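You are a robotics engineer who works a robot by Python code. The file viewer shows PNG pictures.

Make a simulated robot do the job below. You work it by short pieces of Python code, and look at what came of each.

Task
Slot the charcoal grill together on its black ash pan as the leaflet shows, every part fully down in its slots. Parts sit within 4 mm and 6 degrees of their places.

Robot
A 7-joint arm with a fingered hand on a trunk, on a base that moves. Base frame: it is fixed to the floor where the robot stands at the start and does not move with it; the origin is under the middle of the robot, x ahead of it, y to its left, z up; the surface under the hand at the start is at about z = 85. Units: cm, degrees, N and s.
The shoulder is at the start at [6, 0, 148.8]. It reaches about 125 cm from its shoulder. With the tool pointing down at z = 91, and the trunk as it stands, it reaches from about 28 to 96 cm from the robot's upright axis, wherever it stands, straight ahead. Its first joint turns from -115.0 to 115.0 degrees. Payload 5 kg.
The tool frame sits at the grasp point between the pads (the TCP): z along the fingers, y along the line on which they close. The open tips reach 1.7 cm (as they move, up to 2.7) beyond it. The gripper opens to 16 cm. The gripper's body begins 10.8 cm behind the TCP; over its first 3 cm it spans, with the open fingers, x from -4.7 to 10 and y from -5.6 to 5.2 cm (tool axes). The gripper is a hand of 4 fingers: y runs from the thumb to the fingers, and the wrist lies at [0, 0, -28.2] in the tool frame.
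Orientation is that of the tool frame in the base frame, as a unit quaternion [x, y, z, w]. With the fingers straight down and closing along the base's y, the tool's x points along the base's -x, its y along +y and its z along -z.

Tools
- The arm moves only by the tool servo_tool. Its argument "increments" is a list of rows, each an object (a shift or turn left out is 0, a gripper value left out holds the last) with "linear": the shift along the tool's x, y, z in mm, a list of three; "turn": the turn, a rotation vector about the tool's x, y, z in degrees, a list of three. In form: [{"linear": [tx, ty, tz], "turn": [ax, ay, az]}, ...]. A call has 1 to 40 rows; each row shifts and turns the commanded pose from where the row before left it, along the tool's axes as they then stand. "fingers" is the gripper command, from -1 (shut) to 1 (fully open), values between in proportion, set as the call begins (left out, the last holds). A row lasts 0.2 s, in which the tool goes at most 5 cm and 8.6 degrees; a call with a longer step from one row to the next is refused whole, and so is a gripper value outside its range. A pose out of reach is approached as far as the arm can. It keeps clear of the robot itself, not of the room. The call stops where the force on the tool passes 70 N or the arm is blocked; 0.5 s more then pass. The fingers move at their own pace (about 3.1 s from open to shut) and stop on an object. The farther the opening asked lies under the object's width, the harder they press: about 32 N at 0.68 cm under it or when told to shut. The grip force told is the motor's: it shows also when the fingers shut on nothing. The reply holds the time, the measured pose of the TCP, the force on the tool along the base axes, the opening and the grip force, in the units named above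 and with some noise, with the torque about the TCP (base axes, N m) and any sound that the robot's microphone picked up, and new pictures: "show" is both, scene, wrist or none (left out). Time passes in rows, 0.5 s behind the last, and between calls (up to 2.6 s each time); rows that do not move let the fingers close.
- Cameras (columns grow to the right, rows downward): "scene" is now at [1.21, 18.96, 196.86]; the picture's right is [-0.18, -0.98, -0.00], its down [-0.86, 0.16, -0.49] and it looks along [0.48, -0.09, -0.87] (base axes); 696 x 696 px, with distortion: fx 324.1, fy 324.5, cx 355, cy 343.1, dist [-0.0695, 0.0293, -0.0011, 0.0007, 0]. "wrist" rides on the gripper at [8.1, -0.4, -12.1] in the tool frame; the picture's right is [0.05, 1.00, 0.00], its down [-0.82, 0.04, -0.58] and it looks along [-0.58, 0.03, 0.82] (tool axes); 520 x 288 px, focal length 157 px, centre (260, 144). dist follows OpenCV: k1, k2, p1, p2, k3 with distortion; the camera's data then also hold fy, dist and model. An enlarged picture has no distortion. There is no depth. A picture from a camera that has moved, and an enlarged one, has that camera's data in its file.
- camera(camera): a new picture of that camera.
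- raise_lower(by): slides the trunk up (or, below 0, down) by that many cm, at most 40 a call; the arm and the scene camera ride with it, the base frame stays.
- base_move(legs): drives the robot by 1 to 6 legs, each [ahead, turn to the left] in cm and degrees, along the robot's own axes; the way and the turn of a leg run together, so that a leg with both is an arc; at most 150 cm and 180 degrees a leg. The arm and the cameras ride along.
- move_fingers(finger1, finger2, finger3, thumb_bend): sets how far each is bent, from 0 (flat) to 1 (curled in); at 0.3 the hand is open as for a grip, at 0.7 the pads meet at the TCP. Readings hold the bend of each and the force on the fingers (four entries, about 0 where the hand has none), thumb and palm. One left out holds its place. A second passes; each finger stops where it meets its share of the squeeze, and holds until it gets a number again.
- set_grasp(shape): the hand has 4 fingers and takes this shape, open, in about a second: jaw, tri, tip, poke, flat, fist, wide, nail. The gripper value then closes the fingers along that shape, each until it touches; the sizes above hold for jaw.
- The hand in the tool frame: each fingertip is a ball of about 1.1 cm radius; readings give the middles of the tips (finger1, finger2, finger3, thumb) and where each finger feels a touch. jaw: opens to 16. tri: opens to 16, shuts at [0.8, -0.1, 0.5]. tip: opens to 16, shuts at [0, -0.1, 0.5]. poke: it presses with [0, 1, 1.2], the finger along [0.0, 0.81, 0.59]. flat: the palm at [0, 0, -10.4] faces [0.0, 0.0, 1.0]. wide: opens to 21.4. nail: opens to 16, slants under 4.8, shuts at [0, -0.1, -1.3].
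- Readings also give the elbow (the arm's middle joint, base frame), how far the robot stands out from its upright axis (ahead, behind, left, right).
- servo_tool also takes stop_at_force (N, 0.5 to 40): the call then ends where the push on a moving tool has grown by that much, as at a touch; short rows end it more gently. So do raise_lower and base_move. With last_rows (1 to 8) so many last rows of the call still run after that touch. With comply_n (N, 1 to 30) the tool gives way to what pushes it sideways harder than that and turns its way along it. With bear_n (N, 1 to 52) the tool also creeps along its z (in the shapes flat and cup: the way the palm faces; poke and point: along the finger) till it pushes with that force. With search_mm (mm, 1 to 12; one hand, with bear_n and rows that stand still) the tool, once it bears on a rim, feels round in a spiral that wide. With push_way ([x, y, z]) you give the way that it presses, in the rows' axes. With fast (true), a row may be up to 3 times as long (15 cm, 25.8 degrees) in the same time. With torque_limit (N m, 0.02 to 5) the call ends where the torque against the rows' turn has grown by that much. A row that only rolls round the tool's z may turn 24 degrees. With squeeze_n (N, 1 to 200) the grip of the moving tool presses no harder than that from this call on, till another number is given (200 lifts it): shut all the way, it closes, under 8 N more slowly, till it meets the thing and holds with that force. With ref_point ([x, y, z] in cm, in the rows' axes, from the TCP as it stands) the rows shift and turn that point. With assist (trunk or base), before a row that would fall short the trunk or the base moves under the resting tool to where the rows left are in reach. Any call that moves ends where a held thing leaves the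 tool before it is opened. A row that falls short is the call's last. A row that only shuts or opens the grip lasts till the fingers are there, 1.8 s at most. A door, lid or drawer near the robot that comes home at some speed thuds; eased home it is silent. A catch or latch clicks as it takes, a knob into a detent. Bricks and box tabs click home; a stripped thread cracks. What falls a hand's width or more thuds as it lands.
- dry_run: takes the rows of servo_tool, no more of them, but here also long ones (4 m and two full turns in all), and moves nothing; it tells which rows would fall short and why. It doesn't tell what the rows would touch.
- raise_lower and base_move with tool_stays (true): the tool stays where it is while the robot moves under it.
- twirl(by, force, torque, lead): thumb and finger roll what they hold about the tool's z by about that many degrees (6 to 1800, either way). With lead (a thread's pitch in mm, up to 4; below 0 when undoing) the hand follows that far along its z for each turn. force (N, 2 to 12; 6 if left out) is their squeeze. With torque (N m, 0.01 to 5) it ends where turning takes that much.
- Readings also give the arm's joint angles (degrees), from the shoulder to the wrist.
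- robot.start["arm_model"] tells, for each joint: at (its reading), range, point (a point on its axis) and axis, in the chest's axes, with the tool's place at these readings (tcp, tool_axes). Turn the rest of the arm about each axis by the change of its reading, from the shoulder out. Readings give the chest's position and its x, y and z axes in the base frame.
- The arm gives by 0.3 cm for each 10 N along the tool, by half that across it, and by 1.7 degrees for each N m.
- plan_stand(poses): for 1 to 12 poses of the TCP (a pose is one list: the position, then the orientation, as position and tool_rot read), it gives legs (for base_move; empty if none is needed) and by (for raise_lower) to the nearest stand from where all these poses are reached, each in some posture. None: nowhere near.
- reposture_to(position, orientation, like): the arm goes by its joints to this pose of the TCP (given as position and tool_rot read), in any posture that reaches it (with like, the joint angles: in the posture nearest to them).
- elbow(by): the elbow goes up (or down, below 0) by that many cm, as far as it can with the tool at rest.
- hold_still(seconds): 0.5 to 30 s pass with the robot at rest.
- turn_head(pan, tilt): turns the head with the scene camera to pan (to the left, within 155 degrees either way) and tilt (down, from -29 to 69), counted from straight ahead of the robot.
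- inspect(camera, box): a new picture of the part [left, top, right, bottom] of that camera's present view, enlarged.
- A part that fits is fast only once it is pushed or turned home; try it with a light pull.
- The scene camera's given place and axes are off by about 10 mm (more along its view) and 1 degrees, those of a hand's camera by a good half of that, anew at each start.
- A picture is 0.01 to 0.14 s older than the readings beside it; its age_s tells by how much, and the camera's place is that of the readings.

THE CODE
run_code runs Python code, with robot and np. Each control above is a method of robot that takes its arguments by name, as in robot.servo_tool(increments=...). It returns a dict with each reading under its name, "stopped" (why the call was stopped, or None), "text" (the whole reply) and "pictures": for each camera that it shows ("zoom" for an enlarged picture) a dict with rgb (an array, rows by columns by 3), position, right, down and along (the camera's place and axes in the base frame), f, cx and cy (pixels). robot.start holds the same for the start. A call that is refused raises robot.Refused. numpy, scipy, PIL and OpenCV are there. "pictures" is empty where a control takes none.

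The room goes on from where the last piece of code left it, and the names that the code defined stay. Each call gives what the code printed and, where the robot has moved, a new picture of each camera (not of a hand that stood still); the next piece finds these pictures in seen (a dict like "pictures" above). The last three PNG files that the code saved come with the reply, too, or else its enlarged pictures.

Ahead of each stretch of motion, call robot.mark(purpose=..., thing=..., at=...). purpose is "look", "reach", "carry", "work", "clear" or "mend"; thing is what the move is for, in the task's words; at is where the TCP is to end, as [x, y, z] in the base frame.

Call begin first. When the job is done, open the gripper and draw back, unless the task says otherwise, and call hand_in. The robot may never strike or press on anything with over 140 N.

Request:
begin()

```text
The code runs in /workdir/runs/start0.
time_s: 0.0
position: [44.59, -39.63, 110.51]
tool_rot: [0.0, 1.0, 0.0, 0.0]
force: [0.5, -0.3, 0.2]
moment: [0.0, -0.01, 0.0]
gripper_width: 16.01
gripper_force: 0.0
shape: jaw
bend: [0.3, 0.3, 0.3, 0.3]
finger forces: [0.0, 0.1, 0.0, 0.0, 0.0, 0.0]
fingertips: [[3.03, 9.02, 0.68], [-0.03, 9.01, 0.68], [-3.01, 9.0, 0.7], [-0.03, -9.2, 0.41]]
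joint angles: [50.7, 44.4, 5.9, 119.1, -14.1, 17.1, -123.0]
elbow: [30.38, -29.08, 181.39]
trunk travel left (down, up): [-84.3, 14.7]
robot x, y, heading: [0.14, 0.14, 0.2]
stands out: [51.2, 31.0, 35.0, 50.4]
chest position: [0.05, -0.01, 148.81]
chest axes: [[1.0, 0.0, -0.0001], [0.0, 1.0, 0.0001], [0.0001, -0.0001, 1.0]]
head pan, tilt: [-10.5, 60.7]
at 0 s; pictures: scene, wrist
```

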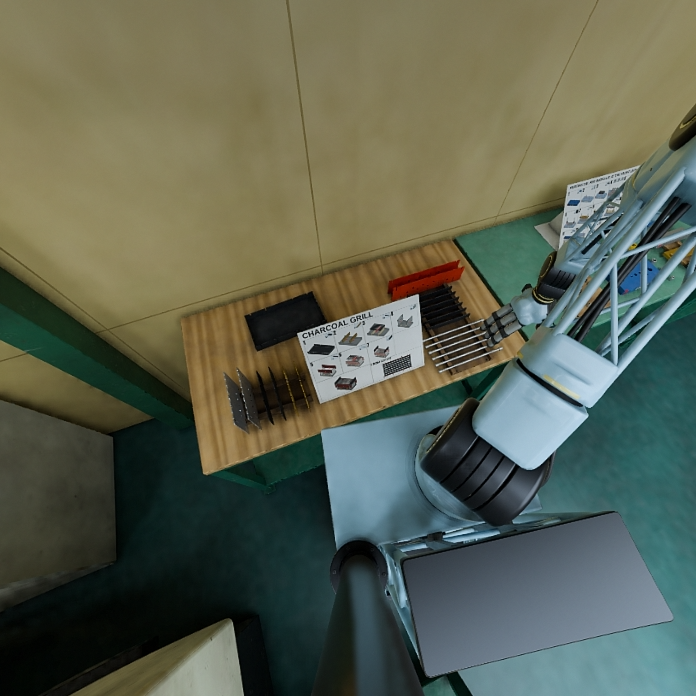

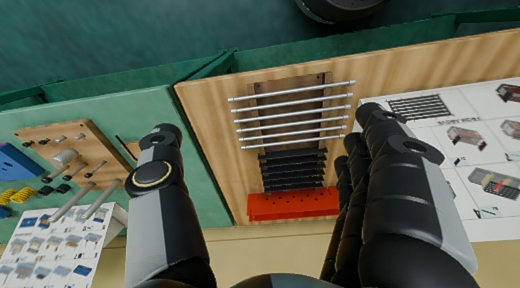

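```python
import pprint
for k,v in robot.start.items():
    if k!='pictures' and k!='text': print(k, v)
for k,p in robot.start['pictures'].items():
    print(k,{a:b for a,b in p.items() if a!='rgb'})
r=robot.inspect(camera='scene', box=[295,285,435,425])
r2=robot.inspect(camera='scene', box=[210,280,370,440])
r3=robot.inspect(camera='scene', box=[375,245,515,385])
for x in (r,r2,r3):
    print(x['text']); p=x['pictures']['zoom']; print(p['rgb'].shape,{a:b for a,b in p.items() if a!='rgb'})
```

```text
stopped None
time_s 0.0
position [44.59, -39.63, 110.51]
tool_rot [0.0, 1.0, 0.0, 0.0]
force [0.5, -0.3, 0.2]
moment [0.0, -0.01, 0.0]
gripper_width 16.01
gripper_force 0.0
shape jaw
bend [0.3, 0.3, 0.3, 0.3]
finger forces [0.0, 0.1, 0.0, 0.0, 0.0, 0.0]
fingertips [[3.03, 9.02, 0.68], [-0.03, 9.01, 0.68], [-3.01, 9.0, 0.7], [-0.03, -9.2, 0.41]]
joint angles [50.7, 44.4, 5.9, 119.1, -14.1, 17.1, -123.0]
elbow [30.38, -29.08, 181.39]
trunk travel left (down, up) [-84.3, 14.7]
robot x, y, heading [0.14, 0.14, 0.2]
stands out [51.2, 31.0, 35.0, 50.4]
chest position [0.05, -0.01, 148.81]
chest axes [[1.0, 0.0, -0.0001], [0.0, 1.0, 0.0001], [0.0001, -0.0001, 1.0]]
head pan, tilt [-10.5, 60.7]
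arm_model {'at': [50.69, 44.44, 5.88, 119.13, -14.07, 17.06, -123.02], 'range': [[-112.0, 112.0], [-18.0, 155.0], [-147.0, 147.0], [2.0, 147.0], [-164.0, 164.0], [-115.0, 115.0], [-172.0, 172.0]], 'point': [[5.99, 0.02, -9.99], [5.99, 0.02, 0.01], [12.63, -8.09, 10.7], [30.42, -29.12, 32.65], [36.84, -34.54, 19.78], [44.56, -39.54, -10.17], [44.56, -39.54, -17.17]], 'axis': [[0.0001, -0.0001, -1.0], [0.7738, 0.6335, 0.0], [0.4435, -0.5417, 0.7141], [0.7234, 0.6867, 0.0717], [0.2464, -0.1597, -0.9559], [0.5449, 0.8385, 0.0004], [0.0004, 0.0002, -1.0]], 'slides': [False, False, False, False, False, False, False], 'tcp': [44.57, -39.53, -38.34], 'tool_axes': [[-1.0, 0.0, -0.0004], [0.0, 1.0, 0.0002], [0.0004, 0.0002, -1.0]]}
scene {'position': array([  1.21,  18.96, 196.86]), 'right': array([-1.816e-01, -9.834e-01, -1.000e-04]), 'down': array([-0.8576,  0.1584, -0.4893]), 'along': array([ 0.4812, -0.0887, -0.8721]), 'f': 324.1, 'cx': 355.0, 'cy': 343.1, 'fy': 324.5, 'dist': array([-0.0695,  0.0293, -0.0011,  0.0007,  0.    ]), 'model': 'radial', 'age_s': 0.042}
wrist {'position': array([ 36.38, -40.16, 122.52]), 'right': array([-0.0522,  0.9987,  0.002 ]), 'down': array([0.8148, 0.0415, 0.5783]), 'along': array([ 0.5774,  0.0318, -0.8158]), 'f': 156.6, 'cx': 260.0, 'cy': 144.0, 'age_s': 0.039}
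4.93 times; it has an f, cx and cy of its own
(696, 696, 3) {'position': array([  1.21,  18.96, 196.86]), 'right': array([-1.816e-01, -9.834e-01, -1.000e-04]), 'down': array([-0.8576,  0.1584, -0.4893]), 'along': array([ 0.4812, -0.0887, -0.8721]), 'f': 1598.1, 'cx': 298.3, 'cy': 288.3, 'age_s': 0.042}
4.27 times; it has an f, cx and cy of its own
(696, 696, 3) {'position': array([  1.21,  18.96, 196.86]), 'right': array([-1.816e-01, -9.834e-01, -1.000e-04]), 'down': array([-0.8576,  0.1584, -0.4893]), 'along': array([ 0.4812, -0.0887, -0.8721]), 'f': 1383.1, 'cx': 631.6, 'cy': 273.5, 'age_s': 0.042}
4.86 times; it has an f, cx and cy of its own
(696, 696, 3) {'position': array([  1.21,  18.96, 196.86]), 'right': array([-1.816e-01, -9.834e-01, -1.000e-04]), 'down': array([-0.8576,  0.1584, -0.4893]), 'along': array([ 0.4812, -0.0887, -0.8721]), 'f': 1576.1, 'cx': -97.2, 'cy': 486.9, 'age_s': 0.042}
at 0 s; pictures: 002_zoom.png, 003_zoom.png, 004_zoom.png
```

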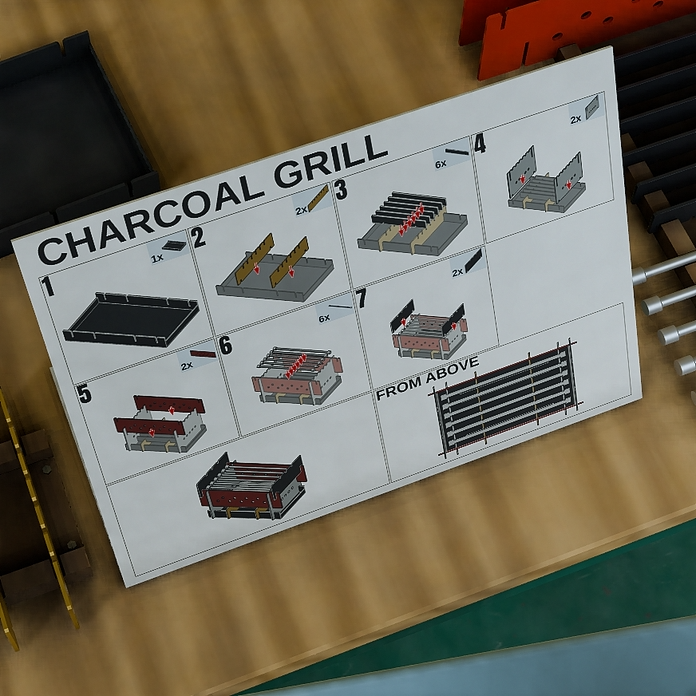

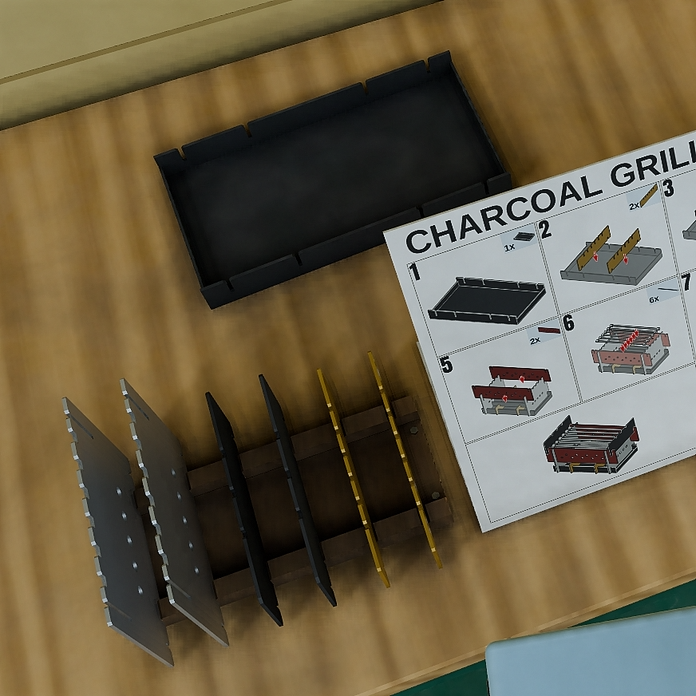

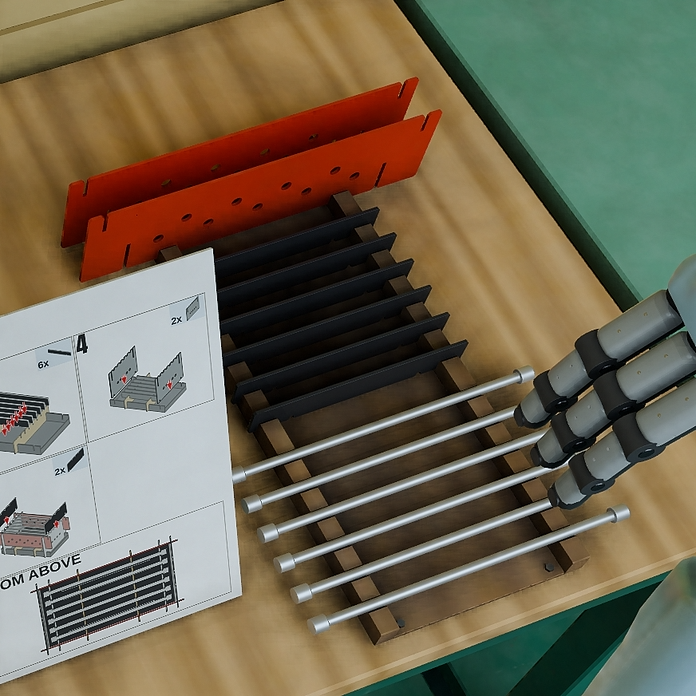

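```python
from PIL import Image
import cv2
def zoom(box,cam='scene',name=None,gain=None):
    r=robot.inspect(camera=cam, box=list(box)); p=r['pictures']['zoom']
    if name:
        im=p['rgb']
        if gain: im=(255*(im/255.)**gain).astype(np.uint8)
        Image.fromarray(im).save(name)
    return p
a=zoom([300,315,365,380]); b=zoom([355,298,420,363]); c=zoom([312,345,377,410]); d=zoom([360,330,425,395])
for i,p in enumerate((a,b,c,d)): print(p['f'],p['rgb'].shape)
Image.fromarray(np.hstack([a['rgb'],b['rgb']])).save('l1.png')
Image.fromarray(np.hstack([c['rgb'],d['rgb']])).save('l2.png')
```

```text
3458.7 (696, 696, 3)
3458.7 (696, 696, 3)
3454.1 (696, 696, 3)
3449.7 (696, 696, 3)
at 0 s; pictures: l1.png, l2.png
```

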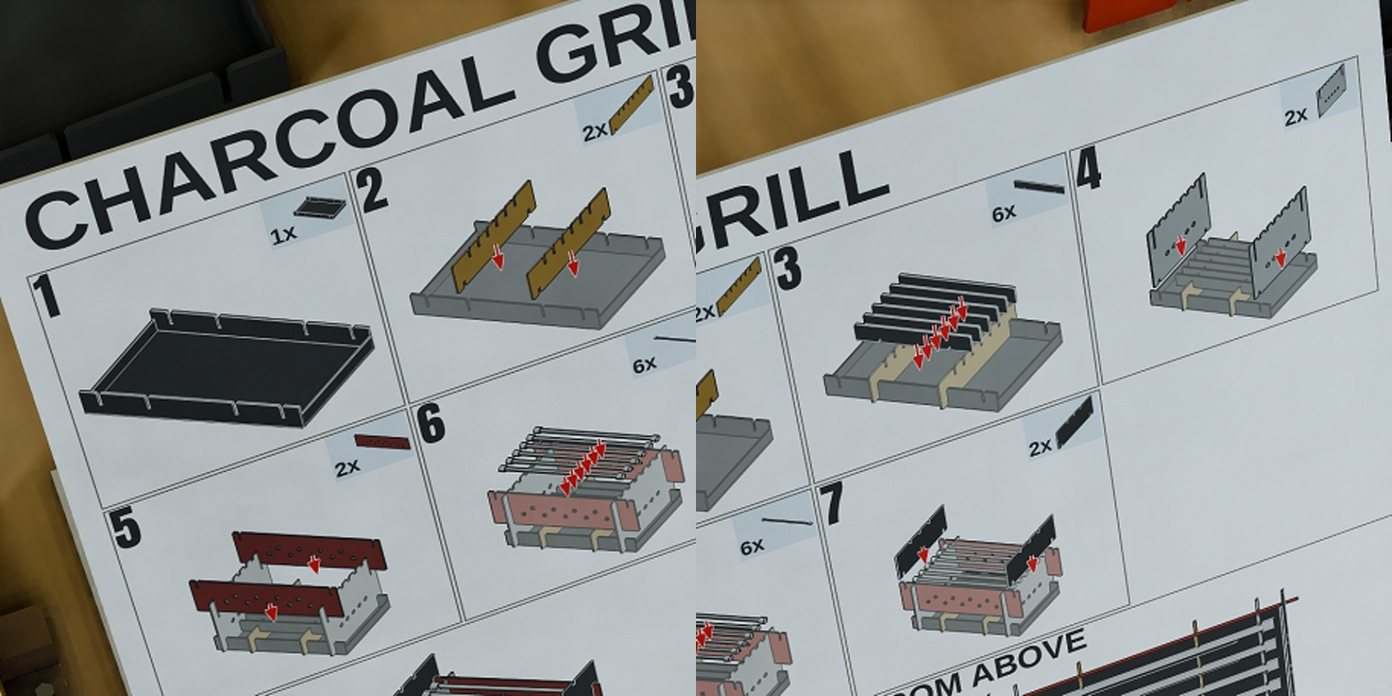

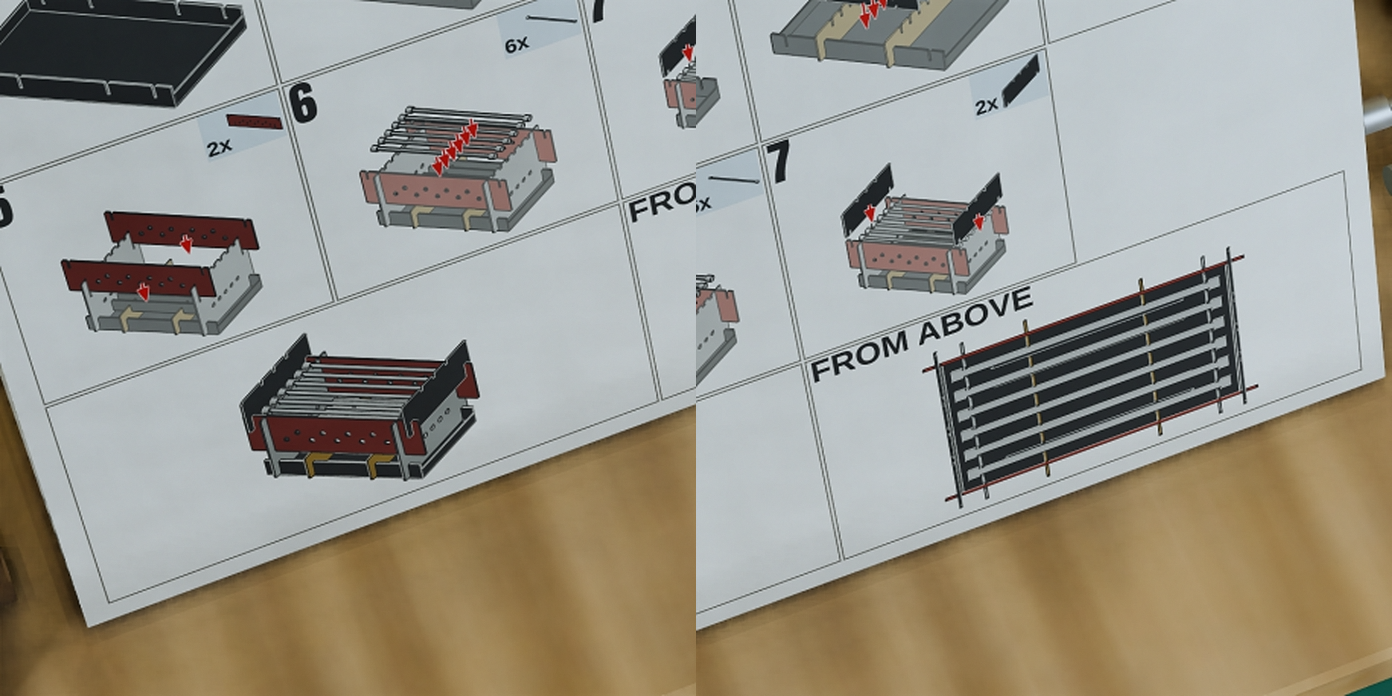

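```python
P0={}
P0['pan']=zoom([232,265,348,381],name='pan.png',gain=0.55)
P0['rackL']=zoom([212,342,328,458],name='rackL.png',gain=0.6)
P0['rackR1']=zoom([380,245,496,361],name='rackR1.png',gain=0.6)
P0['rackR2']=zoom([405,285,521,401])
for k,p in P0.items(): print(k,{a:b for a,b in p.items() if a!='rgb'})
```

```text
pan {'position': array([  1.21,  18.96, 196.86]), 'right': array([-1.816e-01, -9.834e-01, -1.000e-04]), 'down': array([-0.8576,  0.1584, -0.4893]), 'along': array([ 0.4812, -0.0887, -0.8721]), 'f': 1917.0, 'cx': 737.5, 'cy': 468.3, 'age_s': 0.042}
rackL {'position': array([  1.21,  18.96, 196.86]), 'right': array([-1.816e-01, -9.834e-01, -1.000e-04]), 'down': array([-0.8576,  0.1584, -0.4893]), 'along': array([ 0.4812, -0.0887, -0.8721]), 'f': 1892.2, 'cx': 853.5, 'cy': 8.4, 'age_s': 0.042}
rackR1 {'position': array([  1.21,  18.96, 196.86]), 'right': array([-1.816e-01, -9.834e-01, -1.000e-04]), 'down': array([-0.8576,  0.1584, -0.4893]), 'along': array([ 0.4812, -0.0887, -0.8721]), 'f': 1907.3, 'cx': -147.4, 'cy': 587.2, 'age_s': 0.042}
rackR2 {'position': array([  1.21,  18.96, 196.86]), 'right': array([-1.816e-01, -9.834e-01, -1.000e-04]), 'down': array([-0.8576,  0.1584, -0.4893]), 'along': array([ 0.4812, -0.0887, -0.8721]), 'f': 1896.3, 'cx': -292.9, 'cy': 347.7, 'age_s': 0.042}
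at 0 s; pictures: pan.png, rackL.png, rackR1.png
```

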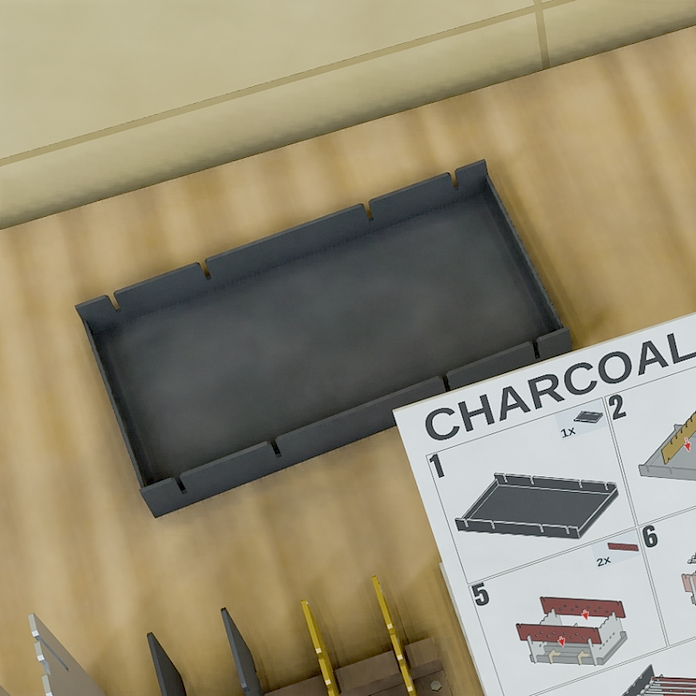

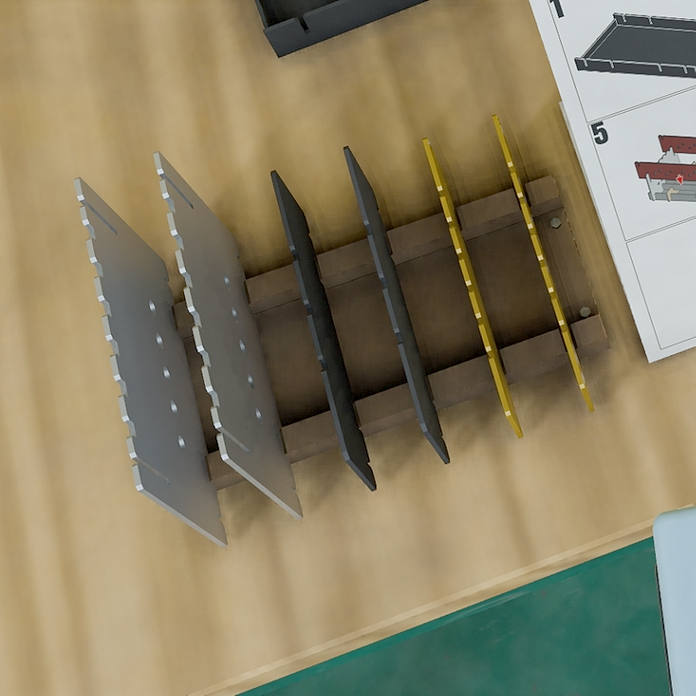

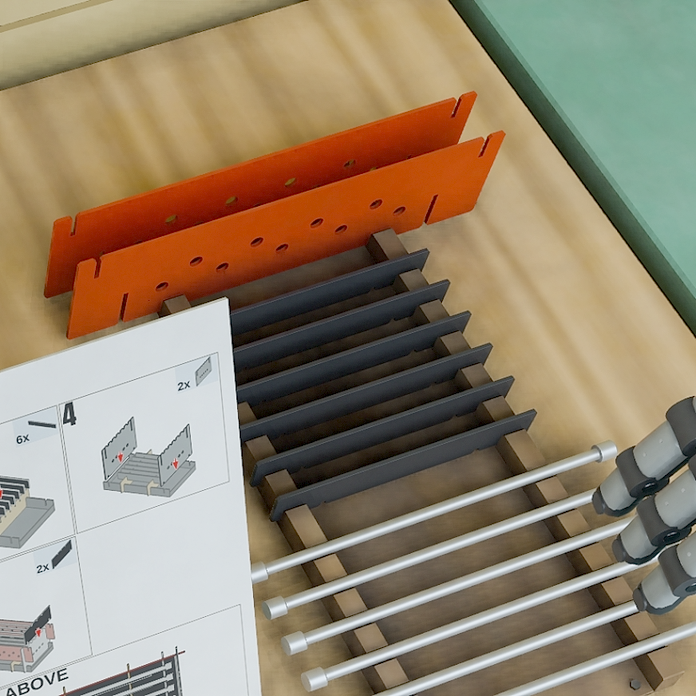

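```python
from scipy.spatial.transform import Rotation as Rot
np.set_printoptions(precision=2,suppress=True,linewidth=150)
def ray(p,u,v):
    if 'dist' in p and p.get('dist') is not None:
        K=np.array([[p['f'],0,p['cx']],[0,p.get('fy',p['f']),p['cy']],[0,0,1]])
        x,y=cv2.undistortPoints(np.array([[[u,v]]],float),K,np.array(p['dist']))[0,0]
    else:
        x=(u-p['cx'])/p['f']; y=(v-p['cy'])/p['f']
    d=x*np.array(p['right'])+y*np.array(p['down'])+np.array(p['along'])
    return np.array(p['position'],float),d/np.linalg.norm(d)
def onz(p,u,v,z):
    o,d=ray(p,u,v); return o+d*(z-o[2])/d[2]
def onplane(p,u,v,p0,n):
    o,d=ray(p,u,v); n=np.array(n,float); return o+d*((np.array(p0)-o)@n)/(d@n)
def proj(p,X):
    X=np.atleast_2d(X)-p['position']
    x=X@p['right']/(X@p['along']); y=X@p['down']/(X@p['along'])
    if 'dist' in p and p.get('dist') is not None:
        k1,k2,p1,p2,k3=p['dist']; r2=x*x+y*y; s=1+k1*r2+k2*r2**2+k3*r2**3
        x,y=x*s+2*p1*x*y+p2*(r2+2*x*x), y*s+p1*(r2+2*y*y)+2*p2*x*y
    return np.stack([p['cx']+p['f']*x,p['cy']+p.get('fy',p['f'])*y],-1)
p=P0['pan']
print('pan bottom near-left',onz(p,156,517,85))
for z in (87,88,89): print(z,[onz(p,u,v,z) for u,v in [(140,489),(76,306),(485,160),(569,329)]])
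for u,v in [(111,295),(203,262),(366,204),(453,172),(177,477),(273,441),(444,376),(534,342)]: print(onz(p,u,v,88))
p=P0['rackL']
for n,u,v in [('g1',227,546),('g2',302,518),('k1',375,490),('k2',448,463),('y1',521,437),('y2',592,411),('rack',608,347),('leaf',650,362)]: print(n,onz(p,u,v,85.5))
S=robot.start['pictures']['scene']
for n,u,v in [('tbl',203,474),('tbl',181,318),('tbl',452,238),('tbl',525,345),('leaf',320,403),('leaf',424,365)]: print(n,onz(S,u,v,85))
p=P0['rackR1']
for n,u,v in [('red',68,338),('red',473,210),('red',45,297),('bar',272,521),('bar',530,428),('rod',255,573),('rod',612,450)]: print(n,onz(p,u,v,86.5))
```

```text
pan bottom near-left [66.28 45.98 85.  ]
87 [array([67.39, 46.45, 87.  ]), array([82.74, 50.34, 87.  ]), array([90.25, 21.09, 87.  ]), array([74.69, 17.15, 87.  ])]
88 [array([66.79, 46.2 , 88.  ]), array([82.  , 50.05, 88.  ]), array([89.44, 21.07, 88.  ]), array([74.02, 17.17, 88.  ])]
89 [array([66.19, 45.95, 89.  ]), array([81.26, 49.76, 89.  ]), array([88.63, 21.05, 89.  ]), array([73.35, 17.18, 89.  ])]
[82.49 47.68 88.  ]
[84.13 41.34 88.  ]
[87.07 29.79 88.  ]
[88.78 23.44 88.  ]
[67.25 43.81 88.  ]
[68.84 37.5  88.  ]
[71.81 25.92 88.  ]
[73.4  19.64 88.  ]
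g1 [34.   50.01 85.5 ]
g2 [34.84 45.65 85.5 ]
k1 [35.72 41.34 85.5 ]
k2 [36.55 36.98 85.5 ]
y1 [37.34 32.55 85.5 ]
y2 [38.15 28.19 85.5 ]
rack [41.98 26.76 85.5 ]
leaf [40.56 24.35 85.5 ]
tbl [23.43 65.81 85.  ]
tbl [88.16 77.64 85.  ]
tbl [112.31 -49.89  85.  ]
tbl [ 49.65 -59.27  85.  ]
leaf [40.94 24.45 85.  ]
leaf [ 48.7  -16.62  85.  ]
red [ 79.42 -11.14  86.5 ]
red [ 85.43 -43.65  86.5 ]
red [ 83.3  -10.37  86.5 ]
bar [ 62.  -21.1  86.5]
bar [ 66.03 -40.94  86.5 ]
rod [ 58.3  -18.83  86.5 ]
rod [ 63.26 -45.87  86.5 ]
at 0 s; pictures: none, as the robot has not moved
```

```python
P0['hand']=zoom([465,245,581,361],name='hand.png',gain=0.7)
W0=robot.camera(camera='wrist')['pictures']['wrist']
Image.fromarray(W0['rgb']).resize((1560,864),Image.LANCZOS).save('w0.png')
P0['wz']=zoom([200,60,380,240],cam='wrist',name='wz.png',gain=0.7)
print({a:b for a,b in P0['wz'].items() if a!='rgb'},P0['wz']['rgb'].shape)
print({a:b for a,b in W0.items() if a!='rgb'})
for z in (95,100,105,110):
    a=onz(S,298,333,z);b=onz(S,419,295,z);print(z,a,b,np.linalg.norm(a-b))
```

```text
{'position': array([ 36.38, -40.16, 122.52]), 'right': array([-0.05,  1.  ,  0.  ]), 'down': array([0.81, 0.04, 0.58]), 'along': array([ 0.58,  0.03, -0.82]), 'f': 250.6, 'cx': 212.0, 'cy': 134.4, 'age_s': 0.039} (288, 520, 3)
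{'position': array([ 36.38, -40.16, 122.52]), 'right': array([-0.05,  1.  ,  0.  ]), 'down': array([0.81, 0.04, 0.58]), 'along': array([ 0.58,  0.03, -0.82]), 'f': 156.6, 'cx': 260.0, 'cy': 144.0, 'age_s': 0.039}
95 [65.4  28.44 95.  ] [ 74.19 -20.17  95.  ] 49.40112980410133
100 [ 62.25  27.98 100.  ] [ 70.61 -18.25 100.  ] 46.97617742809008
105 [ 59.1   27.51 105.  ] [ 67.03 -16.33 105.  ] 44.55122505207882
110 [ 55.95  27.04 110.  ] [ 63.44 -14.41 110.  ] 42.12627267606757
at 0 s; pictures: hand.png, w0.png, wz.png
```

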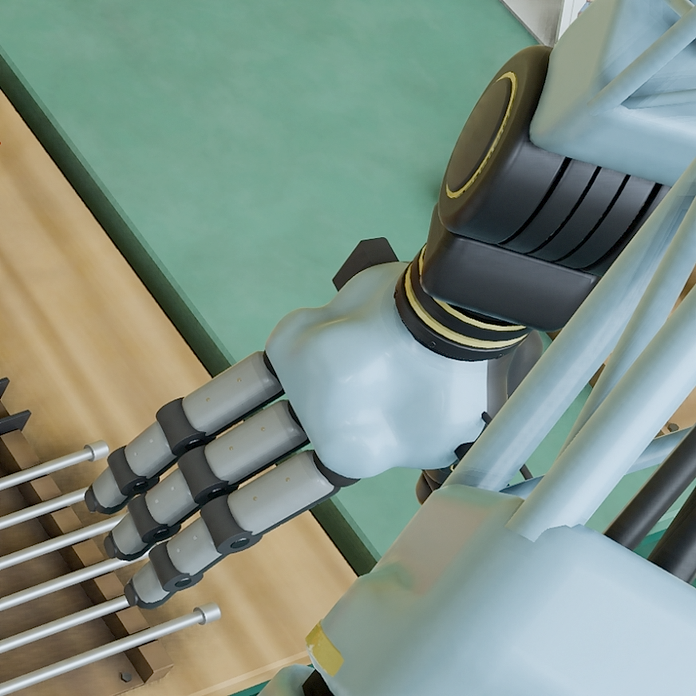

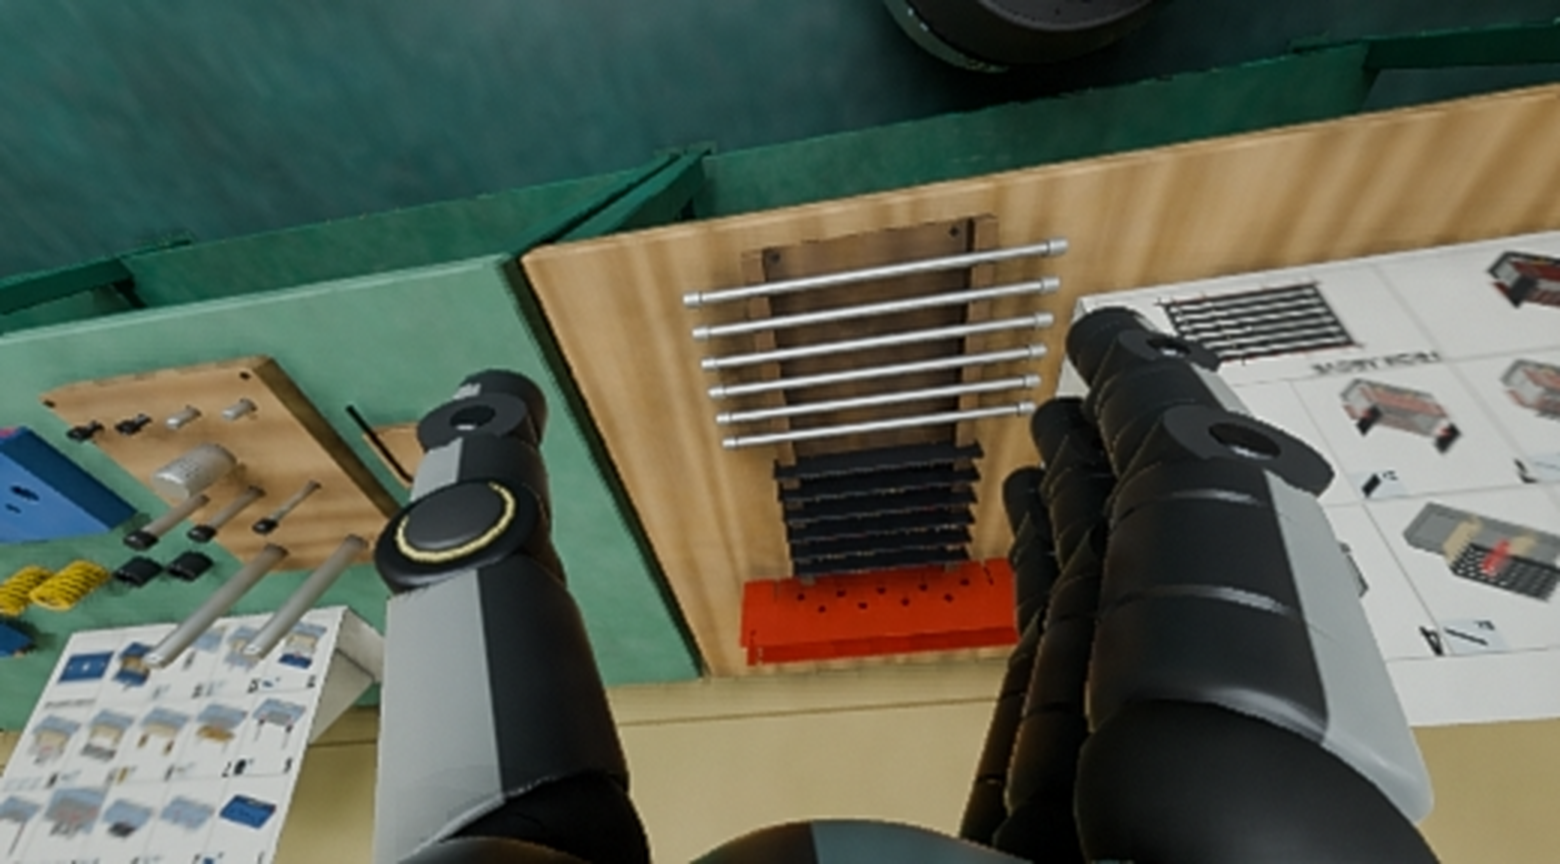

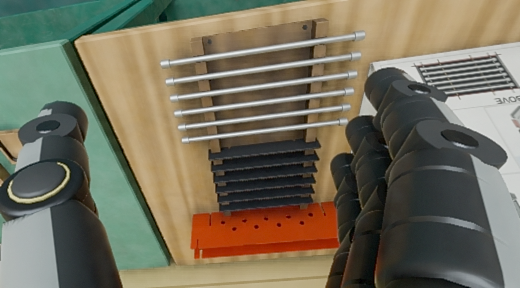

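```python
import time, pickle
def mosaic(cam,box,scale=4):
    # pinhole mosaic of a region (box in plain picture px) at 'scale' times
    base=robot.camera(camera=cam); b=base['pictures'][cam]
    H,W=b['rgb'].shape[:2]; tw,th=W/scale,H/scale
    l,t,r_,bt=box
    nx=max(1,int(np.ceil((r_-l)/(tw*0.94)))); ny=max(1,int(np.ceil((bt-t)/(th*0.94))))
    xs=np.linspace(l,r_-tw,nx) if nx>1 else [min(max(0,(l+r_-tw)/2),W-tw)]
    ys=np.linspace(t,bt-th,ny) if ny>1 else [min(max(0,(t+bt-th)/2),H-th)]
    f=b['f']*scale; cx=(b['cx']-l)*scale; cy=(b['cy']-t)*scale
    ow,oh=int((r_-l)*scale),int((bt-t)*scale)
    acc=np.zeros((oh,ow,3),np.float32); wt=np.zeros((oh,ow),np.float32)
    for y in ys:
        for x in xs:
            p=robot.inspect(camera=cam,box=[float(x),float(y),float(x+tw),float(y+th)])['pictures']['zoom']
            s=f/p['f']
            M=np.array([[s,0,cx-s*p['cx']+0.5*s-0.5],[0,s,cy-s*p['cy']+0.5*s-0.5]])
            h,w=p['rgb'].shape[:2]
            m=np.minimum.outer(np.minimum(np.arange(h)+1,h-np.arange(h)),np.minimum(np.arange(w)+1,w-np.arange(w))).astype(np.float32)
            m=np.minimum(m,10)**2
            mm=cv2.warpAffine(m,M,(ow,oh),flags=cv2.INTER_LINEAR)
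            acc+=cv2.warpAffine(p['rgb'].astype(np.float32),M,(ow,oh),flags=cv2.INTER_CUBIC,borderMode=cv2.BORDER_REPLICATE)*mm[...,None]; wt+=mm
    rgb=np.clip(acc/np.maximum(wt,1e-6)[...,None],0,255).astype(np.uint8)
    out={k:np.array(b[k],float) for k in ('position','right','down','along')}
    out.update(rgb=rgb,f=f,cx=cx,cy=cy,cam=cam,info={k:v for k,v in base.items() if k not in('pictures',)})
    return out
def save(p,name,gain=1.0,crop=None,up=1):
    im=p['rgb'] if isinstance(p,dict) else p
    if crop: im=im[crop[1]:crop[3],crop[0]:crop[2]]
    im=(255*(im/255.)**gain).astype(np.uint8)
    if up!=1: im=cv2.resize(im,None,fx=up,fy=up,interpolation=cv2.INTER_CUBIC)
    Image.fromarray(im).save(name)
t=time.time()
V={}
V['w0']=mosaic('wrist',[165,55,400,235],6)
print(time.time()-t, V['w0']['rgb'].shape, V['w0']['info'])
save(V['w0'],'w0m.png',0.7)
t=time.time()
V['s0']=mosaic('scene',[175,230,545,480],6)
print(time.time()-t, V['s0']['rgb'].shape)
save(V['s0'],'s0m.png',0.7)
```

```text
11.493116855621338 (1080, 1410, 3) {'stopped': None, 'text': 'taken', 'taken': ''}
31.648645877838135 (1500, 2220, 3)
at 0 s; pictures: w0m.png
```

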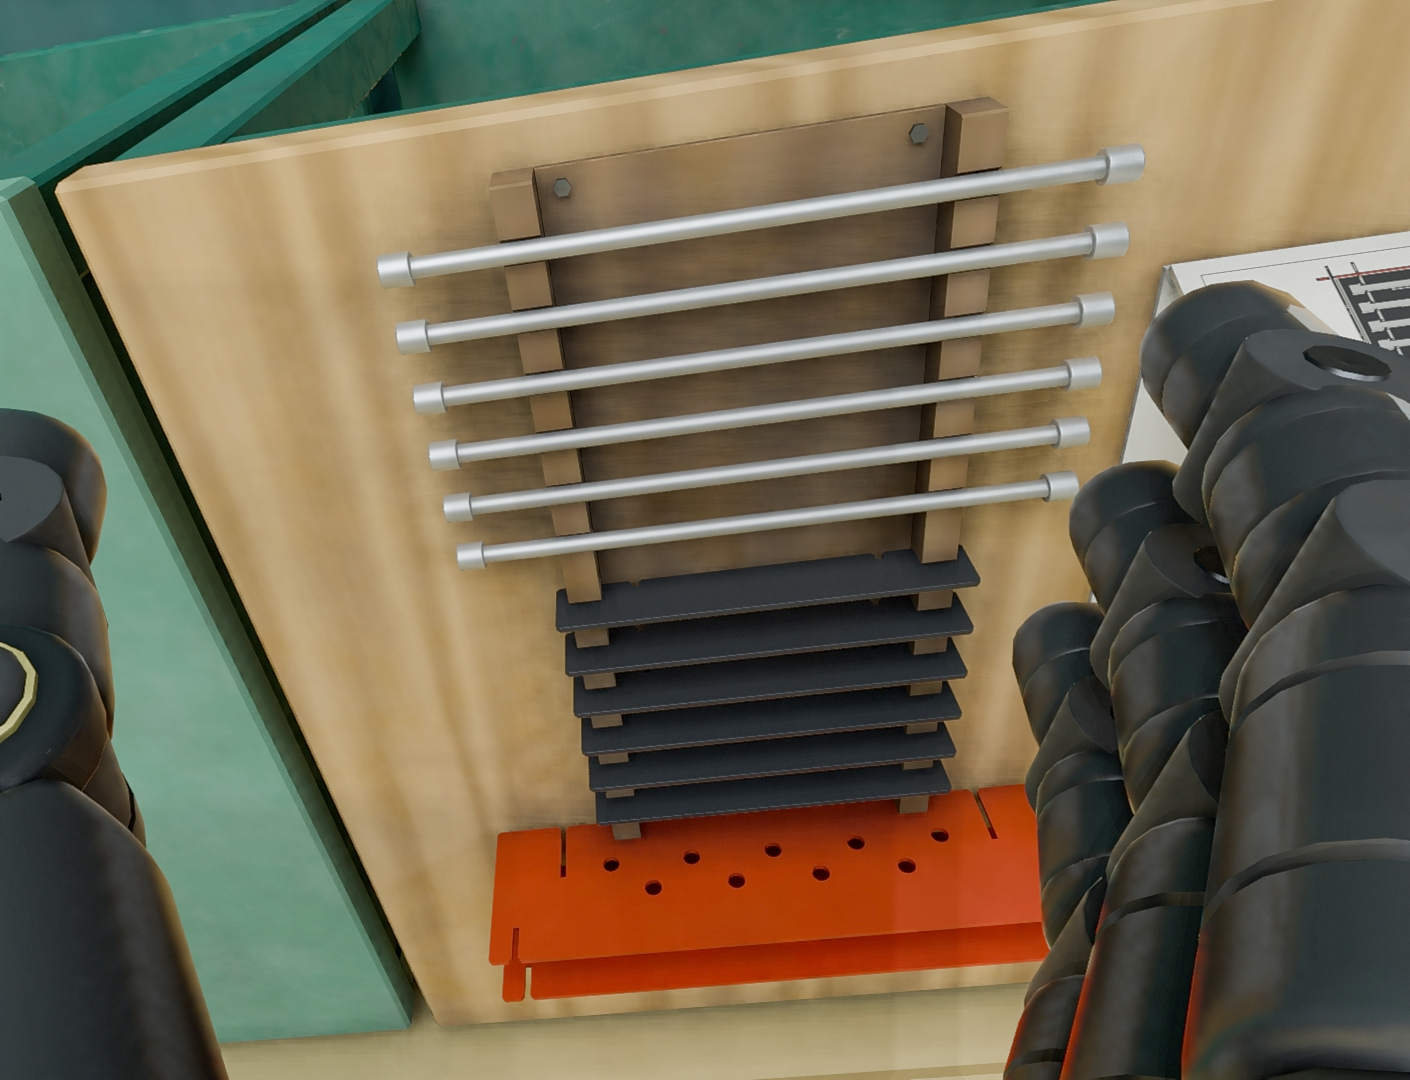

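View /workdir/runs/start0/s0m.png

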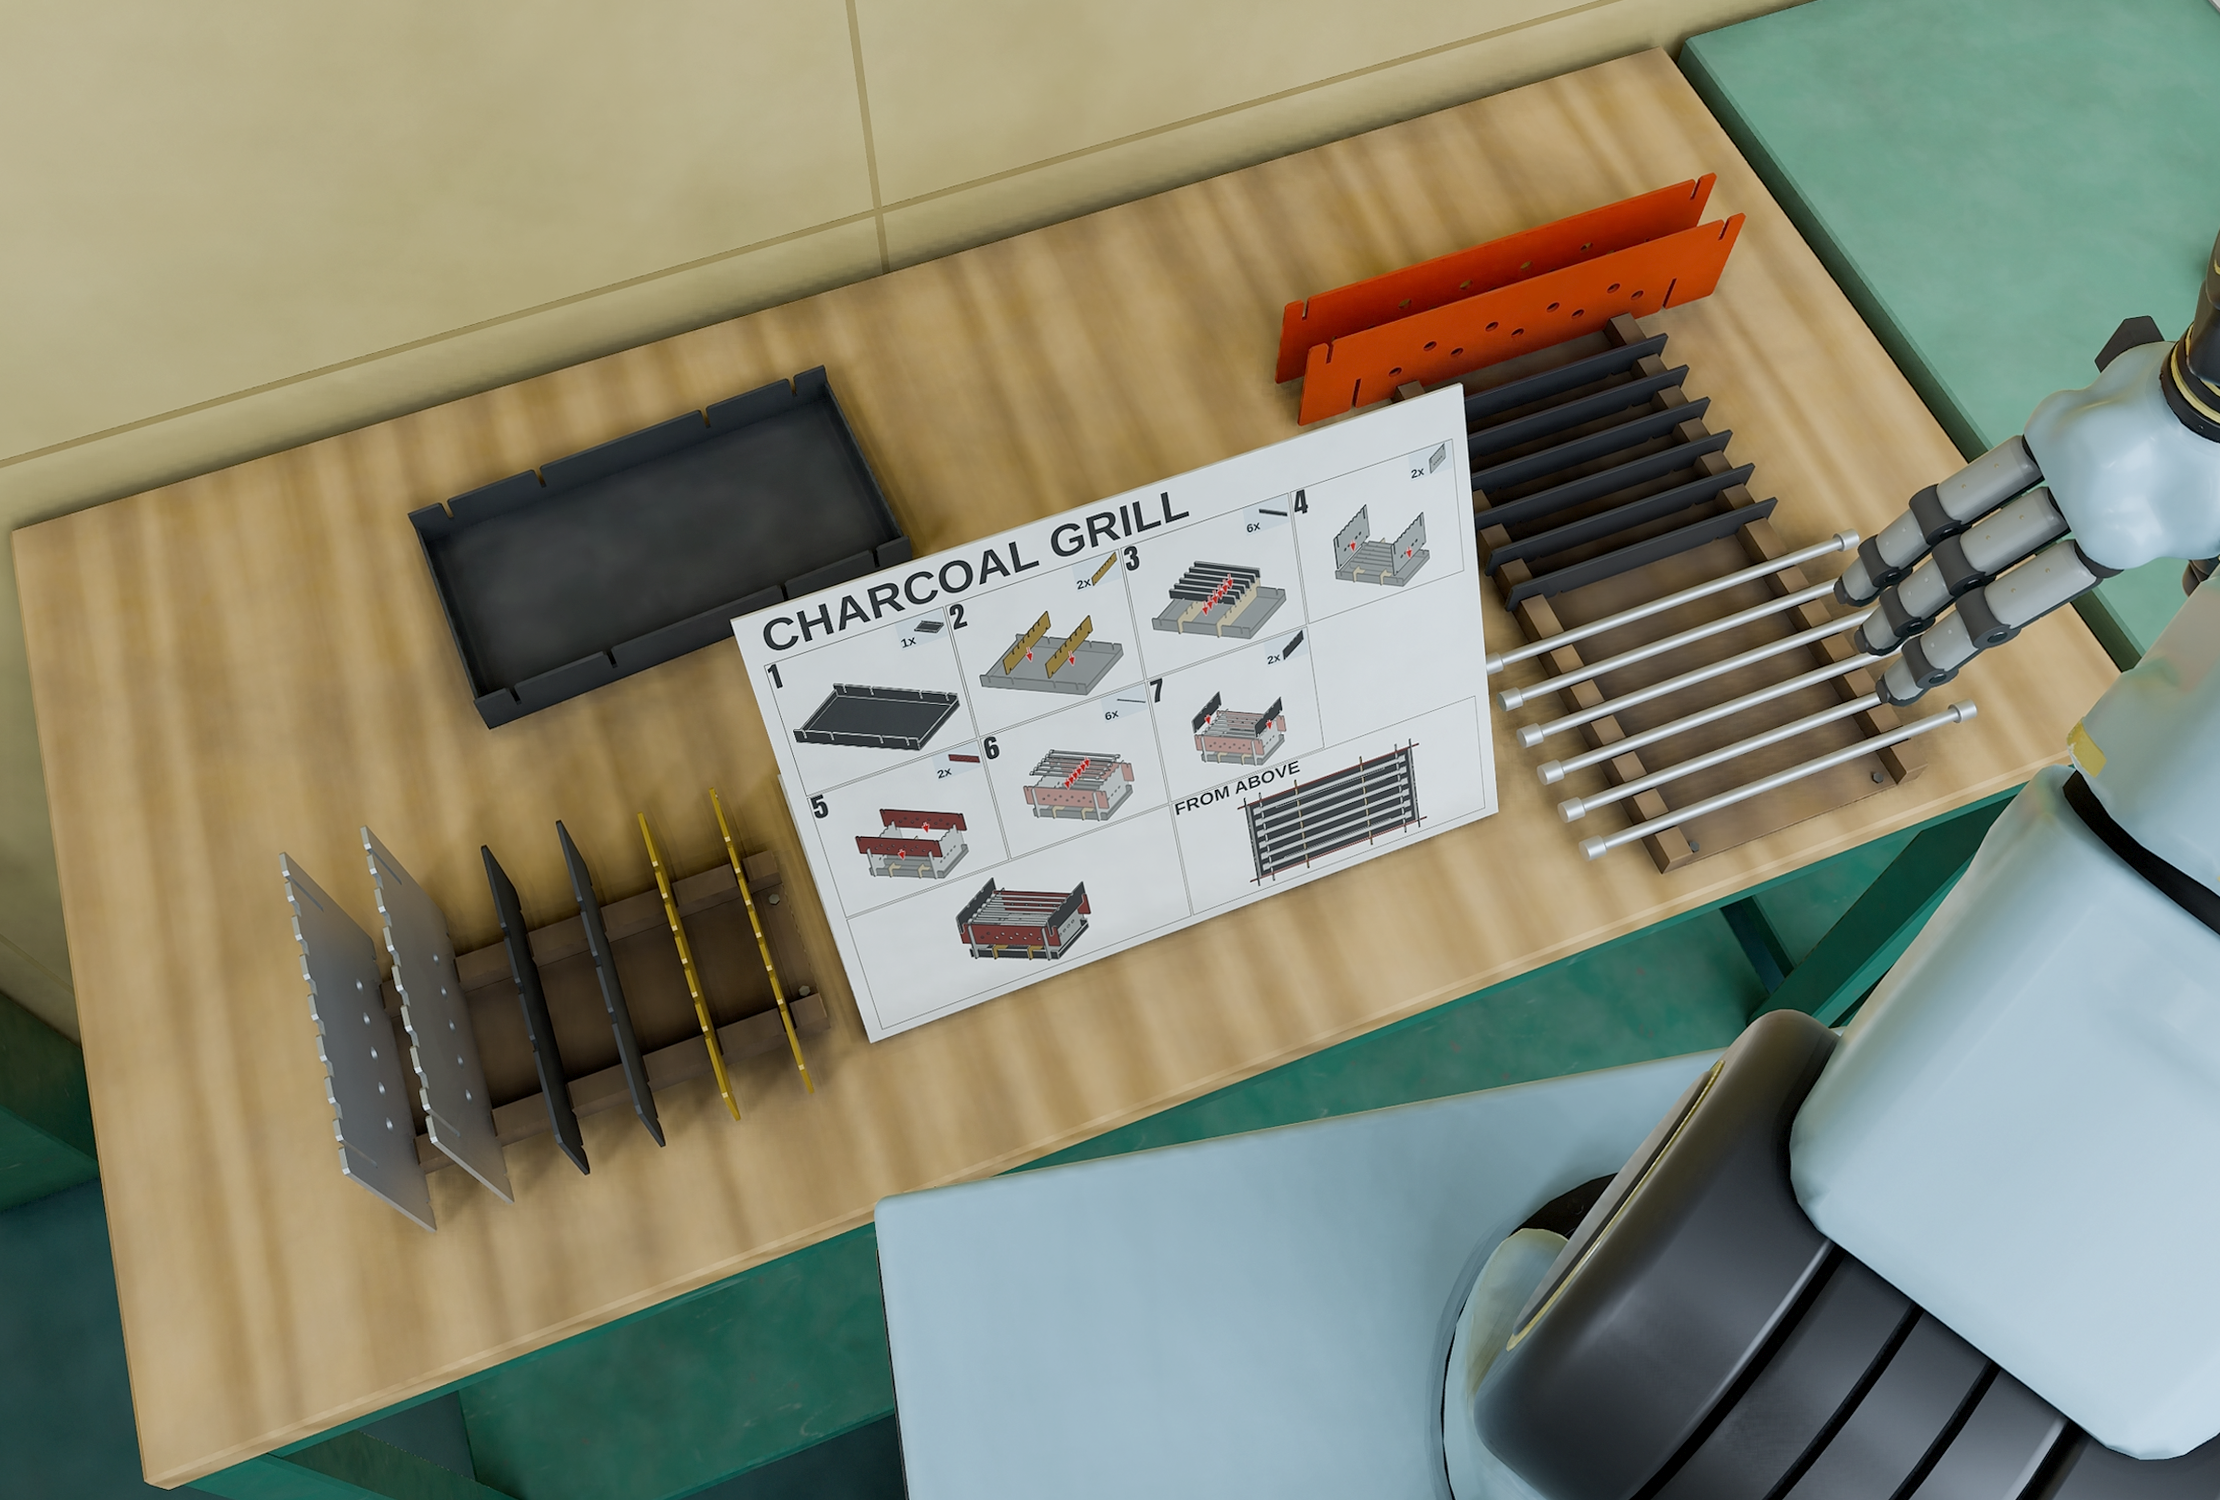

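```python
import os; print(os.getcwd(), os.listdir('.')[:10])
from PIL import ImageDraw
def crop(p,box,name,gain=0.7,up=2,grid=50,pts=None,lines=None):
    l,t,r_,b=[int(x) for x in box]
    H,W=p['rgb'].shape[:2]; l=max(l,0);t=max(t,0);r_=min(r_,W);b=min(b,H)
    im=(255*(p['rgb'][t:b,l:r_]/255.)**gain).astype(np.uint8)
    im=cv2.resize(im,None,fx=up,fy=up,interpolation=cv2.INTER_CUBIC)
    if lines is not None:
        for L in lines:
            q=((np.array(L)-[l,t])*up-0.5)
            cv2.polylines(im,[np.round(q*16).astype(np.int32)],False,(0,255,0),1,cv2.LINE_AA,4)
    I=Image.fromarray(im); d=ImageDraw.Draw(I)
    if grid:
        for x in range((l//grid+1)*grid,r_,grid):
            d.line([((x-l)*up,0),((x-l)*up,8)],fill=(255,0,255)); d.text(((x-l)*up+2,8),str(x),fill=(255,0,255))
        for y in range((t//grid+1)*grid,b,grid):
            d.line([(0,(y-t)*up),(8,(y-t)*up)],fill=(255,0,255)); d.text((9,(y-t)*up-5),str(y),fill=(255,0,255))
    if pts is not None:
        for q in pts:
            x,y=(q[0]-l)*up-.5,(q[1]-t)*up-.5
            d.line([(x-4,y),(x+4,y)],fill=(0,255,255)); d.line([(x,y-4),(x,y+4)],fill=(0,255,255))
    if name: I.save(name)
    return I
crop(V['s0'],[1250,150,2050,900],'c1.png',up=2)
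crop(V['s0'],[250,650,900,1250],'c2.png',up=2,gain=0.6)
crop(V['s0'],[380,330,980,760],'c3.png',up=2.5,gain=0.5)
```

```text
/workdir/runs/start0 ['l1.png', 'rackL.png', 'hand.png', 'now.json', '.link', 'wz.png', 'l2.png', '.new', '.mark', '.shown']
at 0 s; pictures: c1.png, c2.png, c3.png
```

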